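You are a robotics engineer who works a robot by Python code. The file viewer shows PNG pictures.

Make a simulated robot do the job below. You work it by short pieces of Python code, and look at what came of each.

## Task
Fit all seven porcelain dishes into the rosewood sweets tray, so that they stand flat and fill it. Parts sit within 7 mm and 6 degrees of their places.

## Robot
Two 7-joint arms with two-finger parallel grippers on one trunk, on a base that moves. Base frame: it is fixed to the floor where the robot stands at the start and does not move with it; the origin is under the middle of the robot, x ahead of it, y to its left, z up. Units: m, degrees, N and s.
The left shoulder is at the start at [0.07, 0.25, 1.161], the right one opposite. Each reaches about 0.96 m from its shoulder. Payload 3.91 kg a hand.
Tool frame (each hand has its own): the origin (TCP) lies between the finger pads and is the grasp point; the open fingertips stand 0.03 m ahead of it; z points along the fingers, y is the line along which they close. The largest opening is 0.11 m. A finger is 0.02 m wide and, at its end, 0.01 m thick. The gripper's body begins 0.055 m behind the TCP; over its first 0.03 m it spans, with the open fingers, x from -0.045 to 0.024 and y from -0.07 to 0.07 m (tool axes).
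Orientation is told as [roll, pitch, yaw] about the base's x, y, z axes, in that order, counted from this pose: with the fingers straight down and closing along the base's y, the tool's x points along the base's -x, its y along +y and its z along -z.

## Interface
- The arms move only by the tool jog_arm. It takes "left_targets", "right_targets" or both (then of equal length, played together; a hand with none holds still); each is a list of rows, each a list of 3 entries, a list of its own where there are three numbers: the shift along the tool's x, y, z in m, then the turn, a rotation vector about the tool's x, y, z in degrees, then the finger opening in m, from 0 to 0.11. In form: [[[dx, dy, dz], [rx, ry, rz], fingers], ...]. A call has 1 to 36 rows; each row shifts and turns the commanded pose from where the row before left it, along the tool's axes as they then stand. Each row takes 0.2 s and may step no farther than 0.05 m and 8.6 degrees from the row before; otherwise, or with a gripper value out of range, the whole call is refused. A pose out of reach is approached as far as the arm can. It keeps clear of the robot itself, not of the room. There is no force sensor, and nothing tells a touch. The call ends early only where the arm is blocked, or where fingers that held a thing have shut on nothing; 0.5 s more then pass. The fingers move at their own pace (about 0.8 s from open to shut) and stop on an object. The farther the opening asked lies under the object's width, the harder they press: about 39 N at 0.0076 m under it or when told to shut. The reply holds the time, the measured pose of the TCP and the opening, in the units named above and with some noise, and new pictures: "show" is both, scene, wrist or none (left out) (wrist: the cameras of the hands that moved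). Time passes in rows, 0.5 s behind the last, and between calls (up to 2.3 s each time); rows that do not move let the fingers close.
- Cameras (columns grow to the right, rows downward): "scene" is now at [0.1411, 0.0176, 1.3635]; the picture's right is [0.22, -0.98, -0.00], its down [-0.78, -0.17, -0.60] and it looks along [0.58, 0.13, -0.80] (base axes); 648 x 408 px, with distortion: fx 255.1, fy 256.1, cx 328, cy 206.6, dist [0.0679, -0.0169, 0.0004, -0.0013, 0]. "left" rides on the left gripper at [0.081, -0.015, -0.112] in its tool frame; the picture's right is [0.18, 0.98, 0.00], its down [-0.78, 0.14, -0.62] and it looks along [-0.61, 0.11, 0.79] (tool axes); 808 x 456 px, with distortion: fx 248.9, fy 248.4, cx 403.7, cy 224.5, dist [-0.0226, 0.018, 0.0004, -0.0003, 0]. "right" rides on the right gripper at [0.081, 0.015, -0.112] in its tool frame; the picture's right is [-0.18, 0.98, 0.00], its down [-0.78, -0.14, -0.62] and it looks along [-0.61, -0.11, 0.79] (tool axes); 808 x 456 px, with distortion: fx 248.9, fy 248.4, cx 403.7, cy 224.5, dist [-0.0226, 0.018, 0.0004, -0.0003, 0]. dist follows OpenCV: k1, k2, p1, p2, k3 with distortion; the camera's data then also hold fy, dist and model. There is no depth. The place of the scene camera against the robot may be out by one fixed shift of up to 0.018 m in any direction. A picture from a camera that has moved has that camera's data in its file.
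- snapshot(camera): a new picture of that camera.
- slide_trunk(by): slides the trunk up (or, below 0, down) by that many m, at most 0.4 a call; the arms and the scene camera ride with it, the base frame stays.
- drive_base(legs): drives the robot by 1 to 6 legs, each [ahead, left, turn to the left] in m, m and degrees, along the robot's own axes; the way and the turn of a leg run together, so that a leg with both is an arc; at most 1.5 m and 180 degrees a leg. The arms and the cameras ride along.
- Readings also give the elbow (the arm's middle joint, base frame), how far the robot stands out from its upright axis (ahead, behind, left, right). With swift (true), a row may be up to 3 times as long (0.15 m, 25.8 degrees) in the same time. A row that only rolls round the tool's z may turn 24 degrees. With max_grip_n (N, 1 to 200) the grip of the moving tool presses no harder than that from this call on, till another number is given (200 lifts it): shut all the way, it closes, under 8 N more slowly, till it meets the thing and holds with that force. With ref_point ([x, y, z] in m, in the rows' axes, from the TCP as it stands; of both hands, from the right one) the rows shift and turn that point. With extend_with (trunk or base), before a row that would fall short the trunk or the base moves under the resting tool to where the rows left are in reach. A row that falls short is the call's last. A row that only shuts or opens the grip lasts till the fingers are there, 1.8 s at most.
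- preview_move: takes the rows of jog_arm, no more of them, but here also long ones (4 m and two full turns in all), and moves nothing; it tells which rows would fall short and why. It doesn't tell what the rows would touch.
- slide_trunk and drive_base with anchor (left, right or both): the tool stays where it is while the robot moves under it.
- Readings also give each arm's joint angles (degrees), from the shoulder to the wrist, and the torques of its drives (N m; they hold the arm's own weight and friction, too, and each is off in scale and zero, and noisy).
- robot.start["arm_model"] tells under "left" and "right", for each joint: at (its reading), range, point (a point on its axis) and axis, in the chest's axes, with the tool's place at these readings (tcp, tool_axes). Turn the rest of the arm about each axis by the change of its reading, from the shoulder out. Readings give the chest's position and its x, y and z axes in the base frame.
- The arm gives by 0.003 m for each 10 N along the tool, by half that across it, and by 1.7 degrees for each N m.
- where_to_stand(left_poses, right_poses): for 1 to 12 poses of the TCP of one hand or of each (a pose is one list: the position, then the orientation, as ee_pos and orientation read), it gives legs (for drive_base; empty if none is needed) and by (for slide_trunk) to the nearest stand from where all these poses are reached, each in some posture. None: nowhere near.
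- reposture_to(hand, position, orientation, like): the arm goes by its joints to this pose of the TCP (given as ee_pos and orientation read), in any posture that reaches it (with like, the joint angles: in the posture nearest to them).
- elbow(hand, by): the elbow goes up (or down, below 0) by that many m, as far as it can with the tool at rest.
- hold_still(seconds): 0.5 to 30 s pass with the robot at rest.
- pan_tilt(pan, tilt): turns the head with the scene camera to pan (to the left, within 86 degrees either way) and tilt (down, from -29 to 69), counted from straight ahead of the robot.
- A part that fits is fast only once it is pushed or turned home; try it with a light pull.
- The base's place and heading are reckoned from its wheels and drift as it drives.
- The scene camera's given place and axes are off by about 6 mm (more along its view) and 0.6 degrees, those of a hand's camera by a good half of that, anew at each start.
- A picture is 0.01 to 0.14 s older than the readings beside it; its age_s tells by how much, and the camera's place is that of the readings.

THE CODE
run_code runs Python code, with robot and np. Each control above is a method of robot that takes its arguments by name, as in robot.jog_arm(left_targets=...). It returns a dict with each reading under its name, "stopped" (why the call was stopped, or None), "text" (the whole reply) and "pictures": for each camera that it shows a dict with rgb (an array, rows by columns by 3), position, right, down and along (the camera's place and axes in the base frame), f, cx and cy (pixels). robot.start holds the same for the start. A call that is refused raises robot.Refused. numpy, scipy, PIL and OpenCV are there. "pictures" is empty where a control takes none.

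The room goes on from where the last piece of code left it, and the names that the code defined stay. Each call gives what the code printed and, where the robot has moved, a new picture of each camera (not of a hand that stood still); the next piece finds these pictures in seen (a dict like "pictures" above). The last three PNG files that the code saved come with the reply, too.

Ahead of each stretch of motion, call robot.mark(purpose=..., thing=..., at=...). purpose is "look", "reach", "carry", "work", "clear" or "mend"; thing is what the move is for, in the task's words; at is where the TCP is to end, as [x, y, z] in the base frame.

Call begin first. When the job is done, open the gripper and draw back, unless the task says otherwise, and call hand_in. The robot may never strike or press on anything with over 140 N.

Request:
begin()

```text
The code runs in /workdir/runs/start0.
clock: 0.0
left_ee_pos: [0.5698, 0.0963, 1.1366]
left_orientation: [0.1, 0.1, 0.0]
left_grip_width: 0.1098
left_joint angles: [92.8, 26.9, -68.5, 96.3, -84.9, 112.2, -109.1]
left_joint torques: [24.42, -1.44, 8.71, 0.41, 0.16, 0.03, 0.32]
left_elbow: [0.435, 0.4139, 1.1847]
right_ee_pos: [0.4451, -0.3515, 1.1449]
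right_orientation: [-0.1, 0.1, -0.1]
right_grip_width: 0.1099
right_joint angles: [91.5, 67.8, -61.6, 119.7, -73.8, 115.2, -124.3]
right_joint torques: [20.81, -0.39, 4.95, -1.79, 0.1, 0.11, -0.06]
right_elbow: [0.2397, -0.6138, 1.1771]
trunk travel left (down, up): [-0.596, 0.344]
robot x, y, heading: [0.0014, -0.0012, 0.2]
stands out: [0.62, 0.29, 0.493, 0.696]
chest position: [0.0037, -0.0014, 1.1595]
chest axes: [[1.0, 0.0, -0.0037], [0.0, 1.0, 0.001], [0.0037, -0.001, 1.0]]
head pan, tilt: [12.4, 53.2]
at 0 s; pictures: scene, right, left
```

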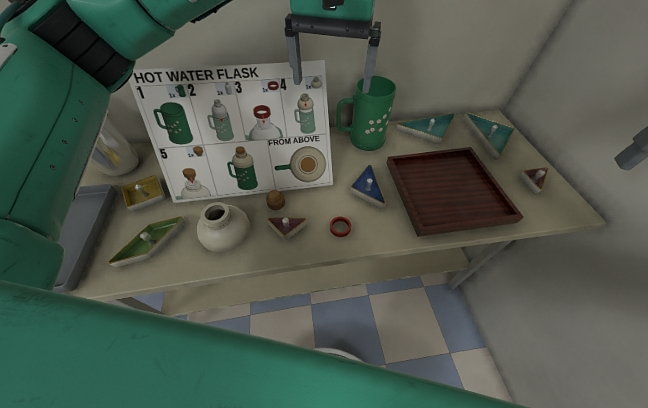

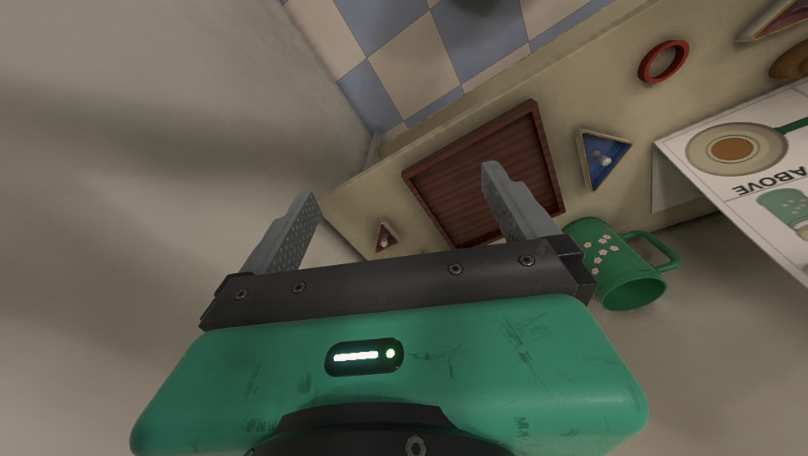

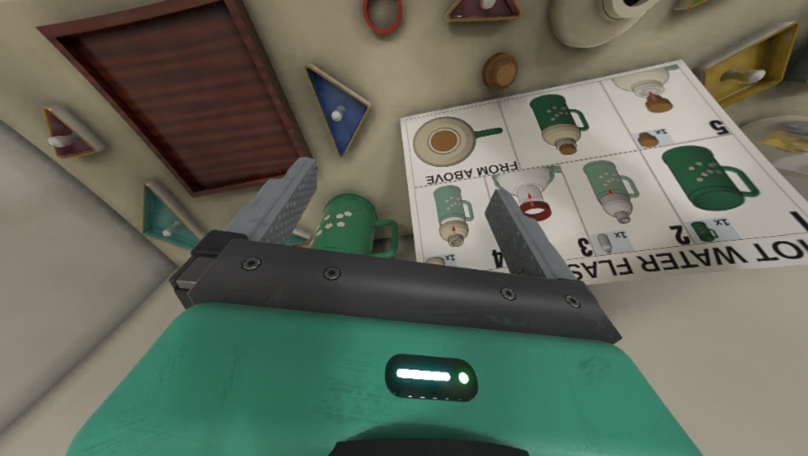

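```python
import cv2, numpy as np, json
from PIL import Image
S=robot.start
print(S.keys())
for k,v in S['pictures'].items():
    print(k,{a:(b if a!='rgb' else b.shape) for a,b in v.items()})
print(S['arm_model'])
def save(img,name,crop=None,sc=1):
    a=np.array(img)
    if crop: a=a[crop[1]:crop[3],crop[0]:crop[2]]
    a=cv2.resize(a,None,fx=sc,fy=sc,interpolation=cv2.INTER_CUBIC)
    Image.fromarray(a).save(name)
P0=S['pictures']
save(P0['scene']['rgb'],'a.png',(324,70,624,270),5)
save(P0['scene']['rgb'],'b.png',(60,110,360,310),5)
save(P0['left']['rgb'],'c.png',None,2)
```

```text
dict_keys(['stopped', 'text', 'clock', 'left_ee_pos', 'left_orientation', 'left_grip_width', 'left_joint angles', 'left_joint torques', 'left_elbow', 'right_ee_pos', 'right_orientation', 'right_grip_width', 'right_joint angles', 'right_joint torques', 'right_elbow', 'trunk travel left (down, up)', 'robot x, y, heading', 'stands out', 'chest position', 'chest axes', 'head pan, tilt', 'pictures', 'arm_model'])
scene {'position': array([0.1411, 0.0176, 1.3635]), 'right': array([ 0.2153, -0.9765, -0.0018]), 'down': array([-0.7847, -0.1719, -0.5956]), 'along': array([ 0.5813,  0.1296, -0.8033]), 'f': 255.1, 'cx': 328.0, 'cy': 206.6, 'fy': 256.1, 'dist': array([ 0.0679, -0.0169,  0.0004, -0.0013,  0.    ]), 'model': 'radial', 'age_s': 0.032, 'rgb': (408, 648, 3)}
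right {'position': array([ 0.3649, -0.3359,  1.2578]), 'right': array([0.1785, 0.9839, 0.0015]), 'down': array([ 0.7755, -0.1416,  0.6152]), 'along': array([ 0.6056, -0.1086, -0.7884]), 'f': 248.9, 'cx': 403.7, 'cy': 224.5, 'fy': 248.4, 'dist': array([-0.0226,  0.018 ,  0.0004, -0.0003,  0.    ]), 'model': 'radial', 'age_s': 0.038, 'rgb': (456, 808, 3)}
left {'position': array([0.4884, 0.0828, 1.249 ]), 'right': array([-0.178 ,  0.984 ,  0.0016]), 'down': array([0.7766, 0.1395, 0.6143]), 'along': array([ 0.6043,  0.1106, -0.789 ]), 'f': 248.9, 'cx': 403.7, 'cy': 224.5, 'fy': 248.4, 'dist': array([-0.0226,  0.018 ,  0.0004, -0.0003,  0.    ]), 'model': 'radial', 'age_s': 0.016, 'rgb': (456, 808, 3)}
{'left': {'at': [92.77, 26.91, -68.5, 96.33, -84.87, 112.25, -109.11], 'range': [[-66.0, 170.0], [-23.0, 147.0], [-147.0, 147.0], [2.0, 144.0], [-164.0, 164.0], [-115.0, 115.0], [-172.0, 172.0]], 'point': [[0.0657, 0.1755, 0.0004], [0.0657, 0.2511, 0.0003], [0.1725, 0.3055, 0.0058], [0.4299, 0.4156, 0.0265], [0.4841, 0.3193, 0.0734], [0.5598, 0.0994, 0.1693], [0.5602, 0.0993, 0.1143]], 'axis': [[0.0, -1.0, 0.001], [-0.052, 0.001, 0.9986], [-0.8905, -0.4527, -0.0459], [0.214, -0.3277, -0.9202], [-0.3009, 0.8741, -0.3813], [0.9448, 0.3277, 0.0058], [-0.0064, 0.0008, 1.0]], 'slides': [False, False, False, False, False, False, False], 'tcp': [0.561, 0.0992, -0.0207], 'tool_axes': [[-1.0, -0.0004, -0.0064], [-0.0004, 1.0, -0.0008], [0.0064, -0.0008, -1.0]]}, 'right': {'at': [91.48, 67.8, -61.57, 119.72, -73.79, 115.18, -124.34], 'range': [[-66.0, 170.0], [-23.0, 147.0], [-147.0, 147.0], [2.0, 144.0], [-164.0, 164.0], [-115.0, 115.0], [-172.0, 172.0]], 'point': [[0.0657, -0.1733, 0.0007], [0.0657, -0.2489, 0.0008], [0.111, -0.36, 0.0023], [0.2327, -0.6126, 0.0156], [0.3073, -0.5368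, 0.0715], [0.435, -0.3486, 0.1792], [0.4353, -0.3487, 0.1242]], 'axis': [[0.0, -1.0, 0.001], [0.0296, -0.001, -0.9996], [0.3776, -0.9259, 0.0121], [-0.4666, -0.179, 0.8661], [0.5074, 0.7479, 0.428], [-0.8259, 0.5638, -0.006], [0.0065, -0.0011, -1.0]], 'slides': [False, False, False, False, False, False, False], 'tcp': [0.4362, -0.3488, -0.0108], 'tool_axes': [[-1.0, -0.0003, -0.0065], [-0.0003, 1.0, -0.0011], [0.0065, -0.0011, -1.0]]}}
at 0 s; pictures: a.png, b.png, c.png
```

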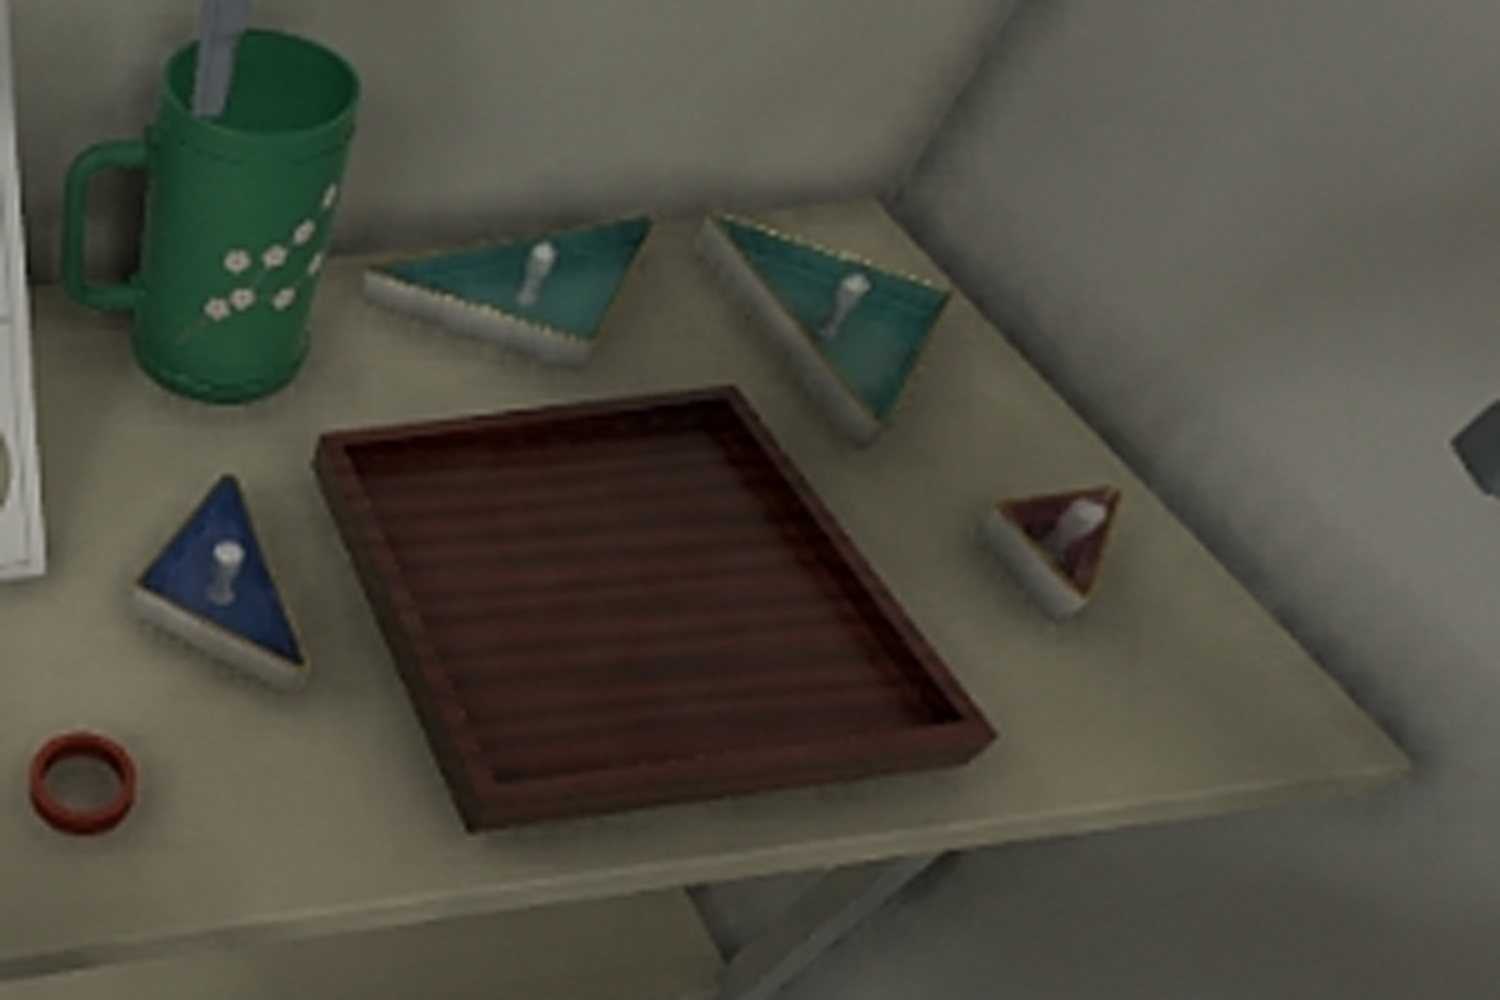

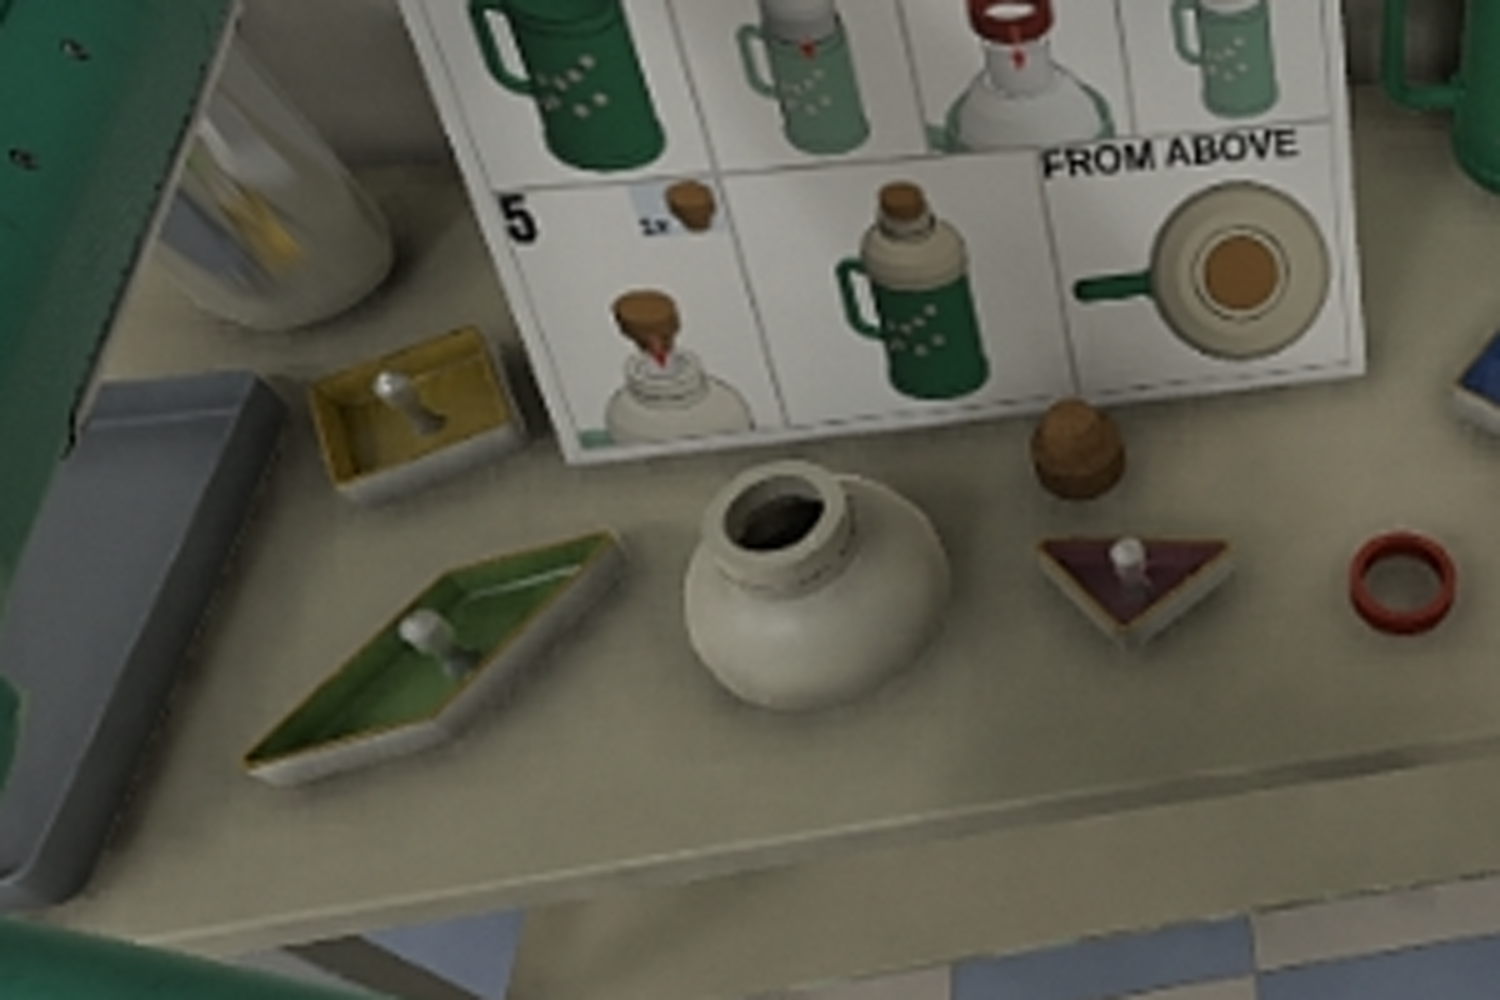

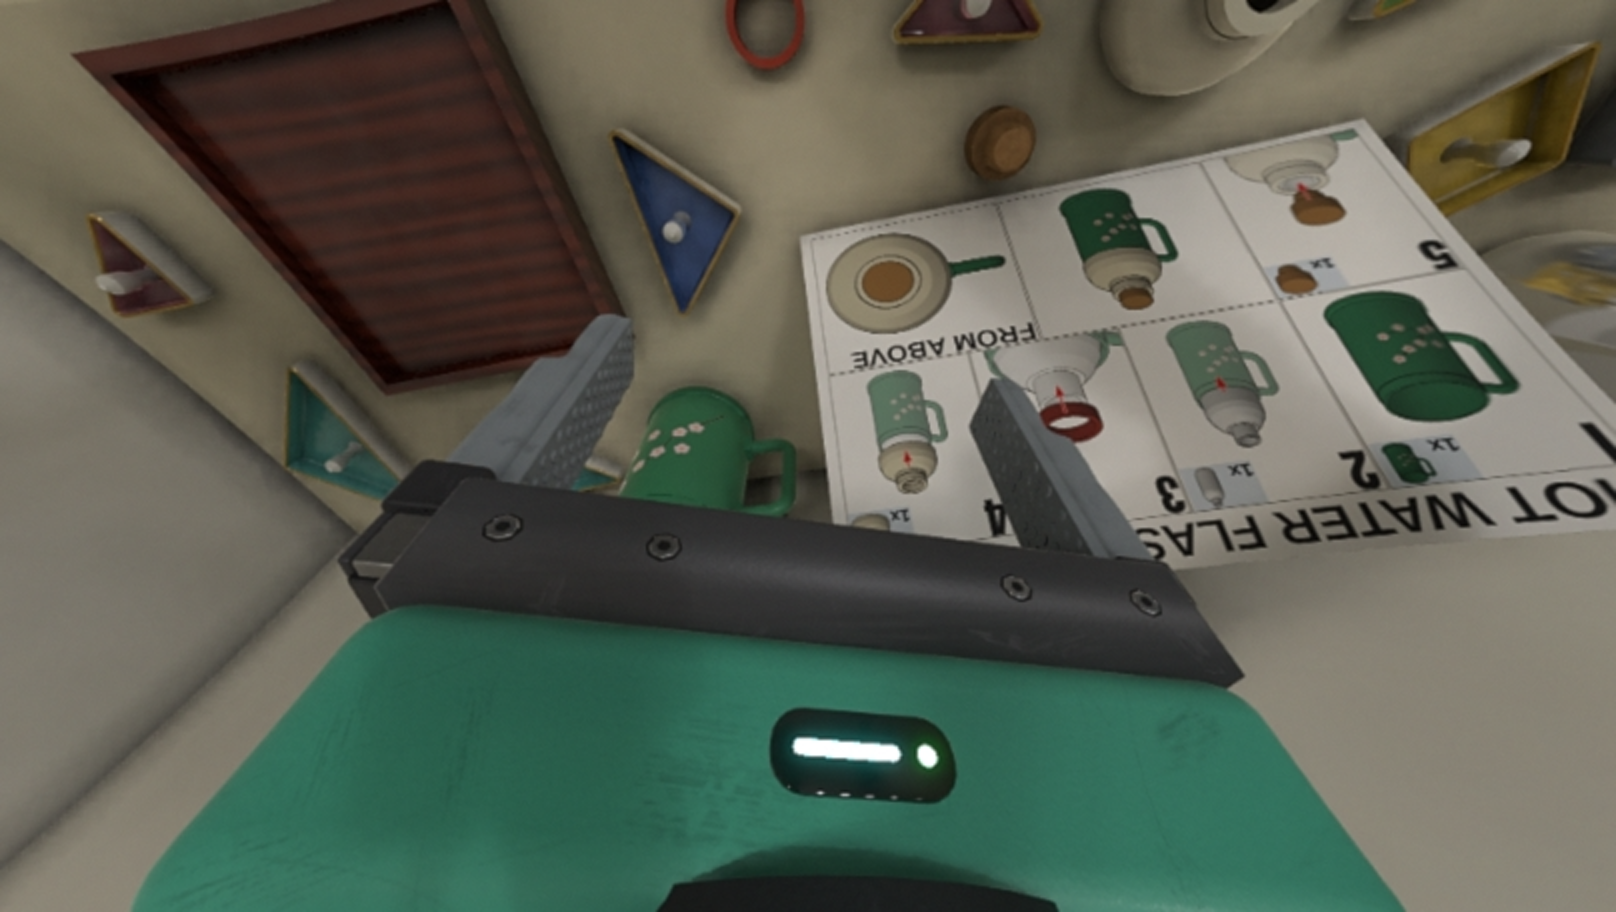

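```python
def snap(cam,n=4):
    ims=[];pos=[]
    for i in range(n):
        r=robot.snapshot(camera=cam); p=r['pictures'][cam]; ims.append(p['rgb'].astype(np.float32)); pos.append(p)
    q=dict(p); q['rgb']=np.clip(np.mean(ims,0),0,255).round().astype(np.uint8)
    for k in ['position','right','down','along']: q[k]=np.mean([np.array(x[k]) for x in pos],0)
    return q
def Rcam(p):
    R=np.array([p['right'],p['down'],p['along']],float).T
    u,s,vt=np.linalg.svd(R); return u@vt
def Kof(p): return np.array([[p['f'],0,p['cx']],[0,p.get('fy',p['f']),p['cy']],[0,0,1]],float)
def ray(p,uv):
    n=cv2.undistortPoints(np.array(uv,float).reshape(-1,1,2),Kof(p),np.array(p['dist'],float)).reshape(-1,2)
    d=(Rcam(p)@np.c_[n,np.ones(len(n))].T).T
    d/=np.linalg.norm(d,axis=1)[:,None]
    return d if len(d)>1 else d[0]
def onz(p,uv,z):
    d=np.atleast_2d(ray(p,uv)); o=np.array(p['position']); X=o+d*((z-o[2])/d[:,2])[:,None]
    return X if len(X)>1 else X[0]
def proj(p,X):
    X=np.atleast_2d(np.array(X,float)); c=(X-np.array(p['position']))@Rcam(p)
    x=c[:,0]/c[:,2]; y=c[:,1]/c[:,2]; k1,k2,p1,p2,k3=p['dist']; r2=x*x+y*y
    rad=1+k1*r2+k2*r2*r2+k3*r2**3
    xd=x*rad+2*p1*x*y+p2*(r2+2*x*x); yd=y*rad+p1*(r2+2*y*y)+2*p2*x*y
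    return np.c_[p['f']*xd+p['cx'],p.get('fy',p['f'])*yd+p['cy']]
def tri(obs):
    A=np.zeros((3,3));b=np.zeros(3)
    for p,uv in obs:
        d=ray(p,uv);M=np.eye(3)-np.outer(d,d);A+=M;b+=M@np.array(p['position'])
    X=np.linalg.solve(A,b)
    return X,[np.round(proj(p,X)[0]-uv,1) for p,uv in obs]
def zoom(p,name,crop,sc,gain=1.0,step=10,lines=None,pts=None,gamma=1.0):
    img=p['rgb'] if isinstance(p,dict) else p
    x0,y0,x1,y1=crop
    x0=max(0,x0);y0=max(0,y0);x1=min(x1,img.shape[1]);y1=min(y1,img.shape[0])
    a=img[y0:y1,x0:x1].astype(np.float32)
    a=np.clip(255*(a*gain/255)**gamma,0,255).astype(np.uint8)
    a=np.ascontiguousarray(cv2.resize(a,None,fx=sc,fy=sc,interpolation=cv2.INTER_CUBIC))
    T=lambda u,v:((u-x0+0.5)*sc-0.5,(v-y0+0.5)*sc-0.5)
    for u in range((x0//step+1)*step,x1,step):
        x=int(round(T(u,0)[0])); cv2.line(a,(x,0),(x,8),(255,255,0),1); cv2.putText(a,str(u),(x-12,20),0,0.35,(255,255,0),1)
    for v in range((y0//step+1)*step,y1,step):
        y=int(round(T(0,v)[1])); cv2.line(a,(0,y),(8,y),(255,255,0),1); cv2.putText(a,str(v),(10,y+4),0,0.35,(255,255,0),1)
    for L in (lines or []):
        col=(0,255,255)
        if isinstance(L,tuple): L,col=L
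        q=np.array([T(*u) for u in L]); cv2.polylines(a,[np.round(q*16).astype(np.int32)],False,col,1,cv2.LINE_AA,4)
    for u in (pts if pts is not None else []):
        x,y=T(*u); cv2.circle(a,(int(x*16),int(y*16)),48,(255,0,255),1,cv2.LINE_AA,4)
    if name: Image.fromarray(a).save(name)
    return a
r=robot.snapshot(camera='scene'); print(r.keys(), r['text'])
A={c:snap(c,6) for c in ['scene','left','right']}
for c in A: print(c,A[c]['position'],A[c]['along'])
zoom(A['scene'],'a.png',(340,100,570,250),7,1.5)
zoom(A['left'],'b.png',(20,0,400,260),4,1.4,20)
zoom(A['right'],'c.png',(360,70,660,270),5,1.4,20)
```

```text
dict_keys(['stopped', 'text', 'taken', 'pictures']) taken
scene [0.1411 0.0176 1.3635] [ 0.5813  0.1296 -0.8033]
left [0.4884 0.0828 1.249 ] [ 0.6043  0.1106 -0.789 ]
right [ 0.3649 -0.3359  1.2578] [ 0.6056 -0.1086 -0.7884]
at 0 s; pictures: a.png, b.png, c.png
```

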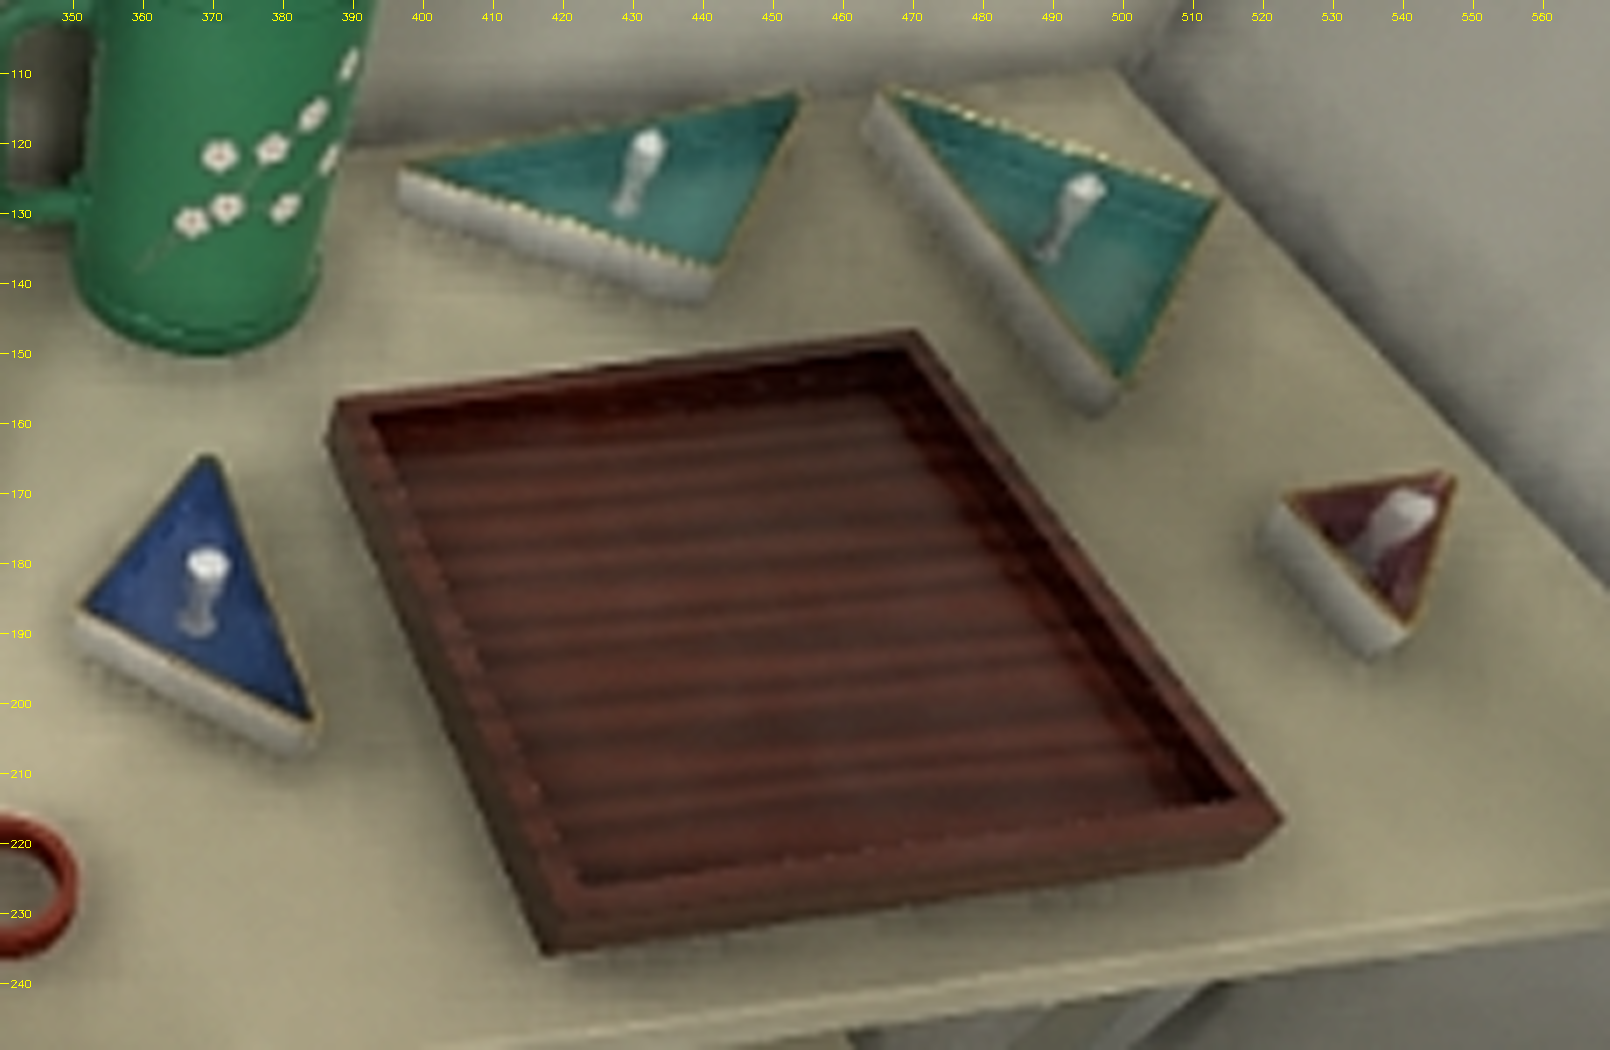

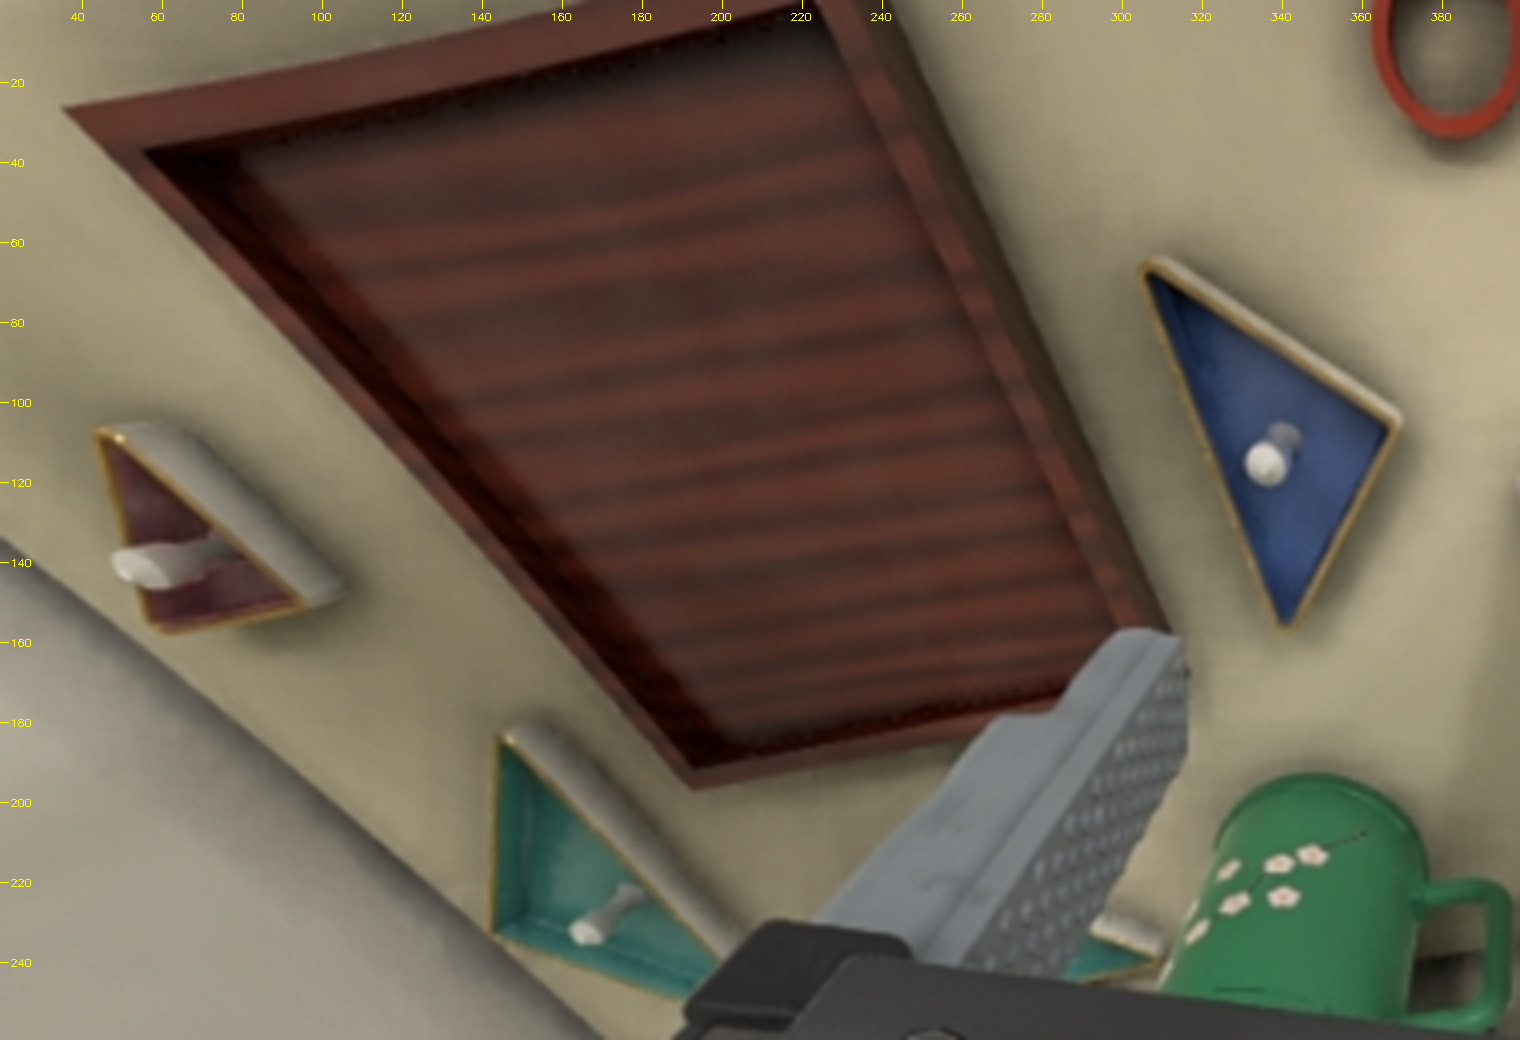

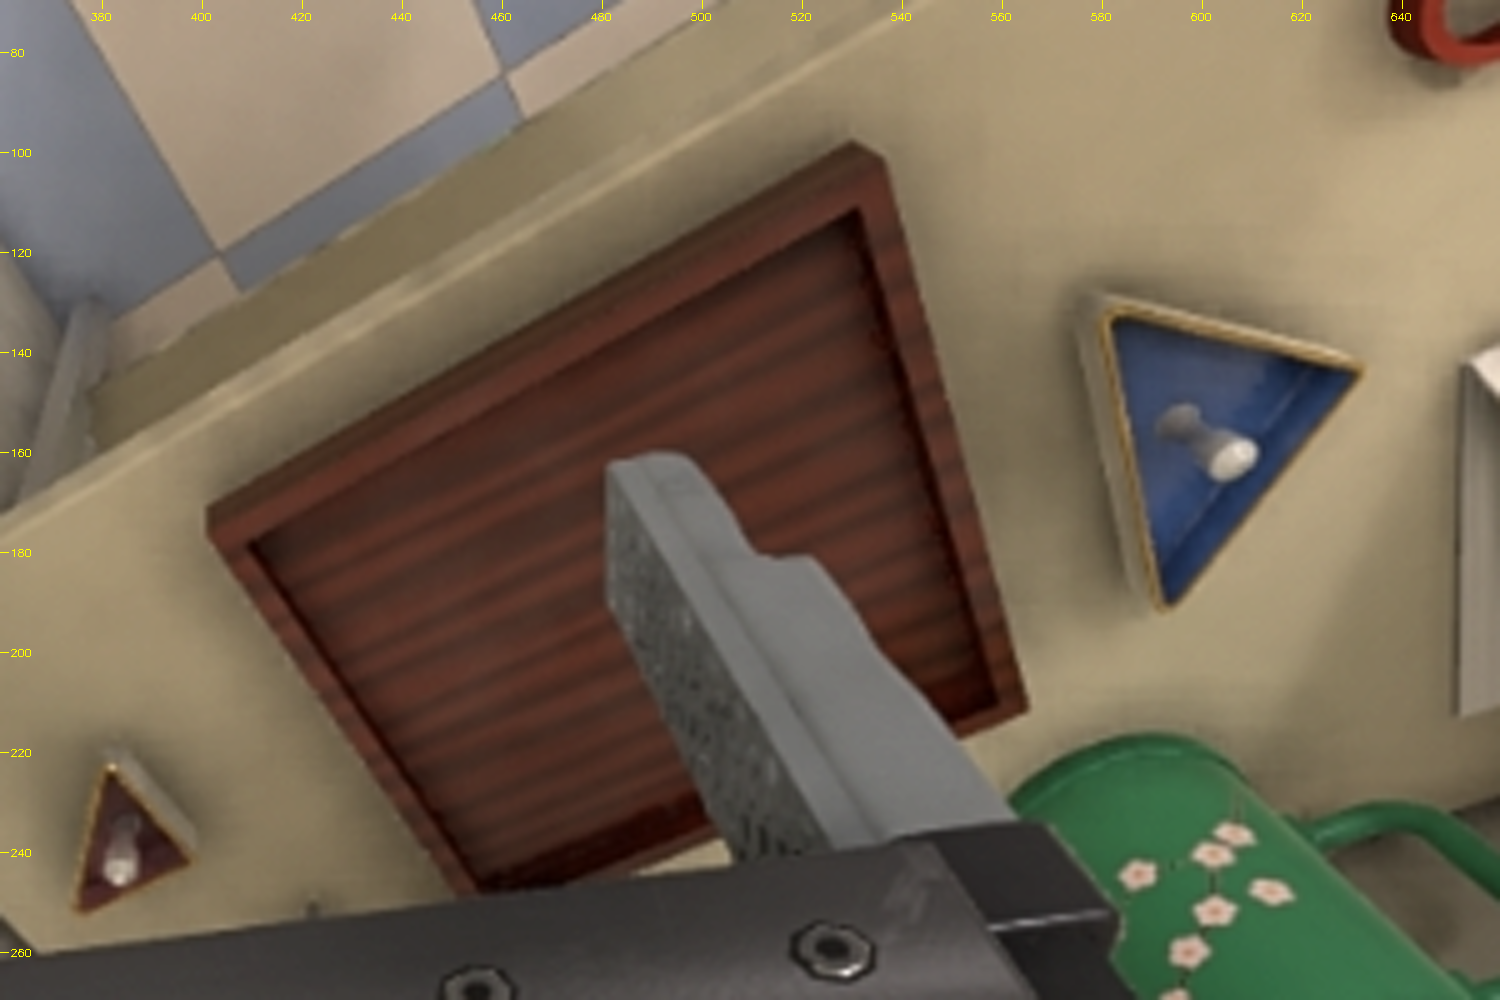

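```python
np.set_printoptions(precision=4,suppress=True,linewidth=160)
def Z(crop,sc): return lambda x,y:np.array([(x+0.5)/sc-0.5+crop[0],(y+0.5)/sc-0.5+crop[1]])
s=Z((340,100),7); l=Z((20,0),4); r_=Z((360,70),5)
sc_,lf,rt=A['scene'],A['left'],A['right']
pts={
'tray_NR_out':[(sc_,s(1283,819)),(lf,l(62,107)),(rt,r_(207,535))],
'tray_NR_in':[(sc_,s(1237,797)),(lf,l(142,149)),(rt,r_(247,543))],
'tray_NL_in':[(sc_,s(580,886)),(lf,l(815,2)),(rt,r_(860,207))],
'tray_FR_out':[(sc_,s(916,329)),(lf,l(692,792))],
'tray_FR_in':[(sc_,s(908,347)),(lf,l(693,768))],
'tray_FL_out':[(sc_,s(337,400)),(rt,r_(1029,709))],
'tray_FL_in':[(sc_,s(369,414)),(rt,r_(997,703))],
'blue_near':[(sc_,s(317,724)),(lf,l(1140,265)),(rt,r_(1105,312))],
'blue_left':[(sc_,s(76,608)),(lf,l(1397,424)),(rt,r_(1365,370))],
'blue_far':[(sc_,s(208,452)),(lf,l(1285,633)),(rt,r_(1163,612))],
'blue_knob':[(sc_,s(208,562)),(lf,l(1266,464)),(rt,r_(1235,460))],
'red_knob':[(sc_,s(1412,505)),(lf,l(140,568)),(rt,r_(120,872))],
'red_near':[(sc_,s(1408,629)),(lf,l(95,430)),(rt,r_(110,762))],
'red_left':[(sc_,s(1280,497)),(lf,l(308,606)),(rt,r_(192,861))],
'red_far':[(sc_,s(1457,474)),(lf,l(152,632)),(rt,r_(76,914))],
'tealR_knob':[(sc_,s(1084,185)),(lf,l(586,932))],
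'tealR_near':[(sc_,s(1120,385)),(lf,l(499,733))],
'tealR_right':[(sc_,s(1222,200)),(lf,l(491,935))],
}
for k,o in pts.items():
    X,e=tri(o); print(k,X,e, 'LR:',tri(o[1:]) if len(o)==3 else '')
```

```text
tray_NR_out [ 0.5819 -0.3709  0.8359] [array([3.5, 4.8]), array([1.7, 5.5]), array([4.6, 2.1])] LR: (array([ 0.5794, -0.3793,  0.8268]), [array([0., 1.]), array([ 0.1, -0.6])])
tray_NR_in [ 0.5877 -0.357   0.8364] [array([3.1, 4.8]), array([1. , 5.1]), array([4.4, 2.2])] LR: (array([ 0.5853, -0.3648,  0.8271]), [array([-0.1,  0.9]), array([ 0.1, -0.6])])
tray_NL_in [ 0.5046 -0.1412  0.8328] [array([3.2, 4.8]), array([2.3, 7. ]), array([5.9, 1.8])] LR: (array([ 0.5005, -0.1471,  0.825 ]), [array([-0.2,  2. ]), array([ 0.4, -1.4])])
tray_FR_out [ 0.7883 -0.2502  0.8695] [array([-1. ,  0.8]), array([-1.7,  1. ])] LR: 
tray_FR_in [ 0.7742 -0.245   0.8709] [array([-1.1,  0.9]), array([-2. ,  1.1])] LR: 
tray_FL_out [ 0.7451 -0.0359  0.8177] [array([0.3, 4. ]), array([2.7, 4.8])] LR: 
tray_FL_in [ 0.7396 -0.0502  0.8172] [array([0.3, 4. ]), array([2.7, 4.8])] LR: 
blue_near [ 0.5579 -0.0488  0.8266] [array([3. , 5.2]), array([1.4, 5.7]), array([6.6, 2.1])] LR: (array([ 0.5545, -0.0542,  0.8166]), [array([-0.4,  1.4]), array([ 0.5, -1.2])])
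blue_left [0.5959 0.0481 0.8254] [array([2.7, 5. ]), array([1. , 5.3]), array([7. , 1.5])] LR: (array([0.5933, 0.0441, 0.8151]), [array([-0.6,  1.6]), array([ 0.7, -1.5])])
blue_far [0.6925 0.0073 0.8237] [array([2.8, 5.2]), array([1.5, 4.3]), array([5.6, 2.4])] LR: (array([0.6905, 0.0022, 0.8136]), [array([-0.2,  0.6]), array([ 0.1, -0.6])])
blue_knob [0.6151 0.0008 0.8419] [array([2.8, 5.1]), array([1.3, 5.1]), array([6.5, 2. ])] LR: (array([ 0.6125, -0.0041,  0.8321]), [array([-0.4,  1.2]), array([ 0.4, -1.1])])
red_knob [ 0.7362 -0.4398  0.8459] [array([3.2, 4.7]), array([1. , 3.5]), array([3.9, 2.3])] LR: (array([ 0.7356, -0.4492,  0.8368]), [array([-0. ,  0.1]), array([ 0., -0.])])
red_near [ 0.6854 -0.4341  0.8326] [array([3. , 4.4]), array([1.1, 2.4]), array([3.7, 2.9])] LR: (array([ 0.6845, -0.4427,  0.8237]), [array([ 0.4, -0.8]), array([-0. ,  0.6])])
red_left [ 0.7524 -0.4097  0.8274] [array([3.4, 4.7]), array([1.6, 3.3]), array([3.9, 2.4])] LR: (array([ 0.7516, -0.4191,  0.8183]), [array([ 0.1, -0.1]), array([-0. ,  0.1])])
red_far [ 0.7737 -0.4716  0.8319] [array([2.7, 4.6]), array([0.7, 2.4]), array([3.4, 2.9])] LR: (array([ 0.7739, -0.4812,  0.822 ]), [array([ 0.5, -0.7]), array([-0. ,  0.6])])
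tealR_knob [ 0.8727 -0.3155  0.8841] [array([-1.4,  1.3]), array([-2.4,  1.7])] LR: 
tealR_near [ 0.7746 -0.3254  0.8648] [array([-1.1,  0.9]), array([-2. ,  1.1])] LR: 
tealR_right [ 0.9043 -0.3844  0.8635] [array([-1.3,  1.3]), array([-2.2,  1.6])] LR:
at 0 s; pictures: none, as the robot has not moved
```

```python
from scipy.optimize import least_squares
from scipy.spatial.transform import Rotation as Rot
def corr(p,c):
    R=Rcam(p); q=dict(p); q['position']=np.array(p['position'])+R@c[:3]
    R2=R@Rot.from_rotvec(c[3:6]).as_matrix(); q['right'],q['down'],q['along']=R2.T; return q
for c in A: A[c]['cam']=c
names=list(pts); X0=np.array([tri(pts[k])[0] for k in names])
ci={'scene':0,'left':1,'right':2}
sig=np.array([[.012]*3+[np.radians(.5)]*3,[.003]*3+[np.radians(.3)]*3,[.003]*3+[np.radians(.3)]*3])
def res(x):
    C=x[:18].reshape(3,6); X=x[18:-3].reshape(-1,3); zt,zd,zk=x[-3:]
    cams={c:corr(A[c],C[ci[c]]) for c in ci}; r=[(C/sig).ravel()]
    for k,P in zip(names,X):
        for p,uv in pts[k]: r.append((proj(cams[p['cam']],P)[0]-uv)/0.5)
        z=zt if 'tray' in k else zk if 'knob' in k else zd
        r.append([(P[2]-z)/0.0005])
    return np.concatenate(r)
o=least_squares(res,np.r_[np.zeros(18),X0.ravel(),.82,.82,.84],x_scale='jac')
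C0=o.x[:18].reshape(3,6);print(C0[:,:3],np.degrees(C0[:,3:]),o.x[-3:],o.cost)
W=dict(zip(names,o.x[18:-3].reshape(-1,3)))
for k in W: print(k,W[k])
d=lambda a,b:(round(np.linalg.norm(W[a]-W[b]),4),round(np.degrees(np.arctan2(*(W[b]-W[a])[[1,0]])),1))
print(d('tray_NR_in','tray_NL_in'),d('tray_NL_in','tray_FL_in'),d('tray_FR_in','tray_FL_in'),d('tray_NR_in','tray_FR_in'))
print(d('blue_near','blue_left'),d('blue_left','blue_far'),d('blue_near','blue_far'))
print(d('red_near','red_left'),d('red_left','red_far'),d('red_near','red_far'),d('tealR_near','tealR_right'))
zoom(A['scene'],'a.png',(90,150,330,280),7,1.5)
zoom(A['left'],'b.png',(430,0,808,200),4,1.4,20)
zoom(A['right'],'c.png',(600,0,808,320),4,1.4,20)
```

```text
[[ 0.0056  0.0163  0.0053]
 [-0.0012  0.0011  0.003 ]
 [ 0.0007 -0.0004 -0.0035]] [[-0.3062  0.3468 -0.0575]
 [-0.0535  0.1472  0.0995]
 [-0.1233  0.2306 -0.0988]] [0.8249 0.8196 0.8358] 14.50907484834242
tray_NR_out [ 0.5814 -0.3769  0.8249]
tray_NR_in [ 0.5875 -0.3628  0.8249]
tray_NL_in [ 0.5015 -0.1441  0.825 ]
tray_FR_out [ 0.8212 -0.2822  0.8249]
tray_FR_in [ 0.8068 -0.2774  0.8249]
tray_FL_out [ 0.7251 -0.0438  0.825 ]
tray_FL_in [ 0.7195 -0.0579  0.8249]
blue_near [ 0.5548 -0.0512  0.8196]
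blue_left [0.5926 0.0459 0.8196]
blue_far [0.6886 0.0046 0.8195]
blue_knob [ 0.612  -0.0015  0.8359]
red_knob [ 0.7379 -0.4462  0.8357]
red_near [ 0.6882 -0.4427  0.8199]
red_left [ 0.7526 -0.4142  0.8193]
red_far [ 0.7775 -0.4802  0.8197]
tealR_knob [ 0.9179 -0.3573  0.8359]
tealR_near [ 0.8058 -0.3642  0.8197]
tealR_right [ 0.9454 -0.4262  0.8196]
(np.float64(0.235), np.float64(111.5)) (np.float64(0.2344), np.float64(21.6)) (np.float64(0.2362), np.float64(111.7)) (np.float64(0.2354), np.float64(21.3))
(np.float64(0.1042), np.float64(68.8)) (np.float64(0.1045), np.float64(-23.3)) (np.float64(0.1449), np.float64(22.7))
(np.float64(0.0704), np.float64(23.9)) (np.float64(0.0706), np.float64(-69.3)) (np.float64(0.0969), np.float64(-22.8)) (np.float64(0.1528), np.float64(-24.0))
at 0 s; pictures: a.png, b.png, c.png
```

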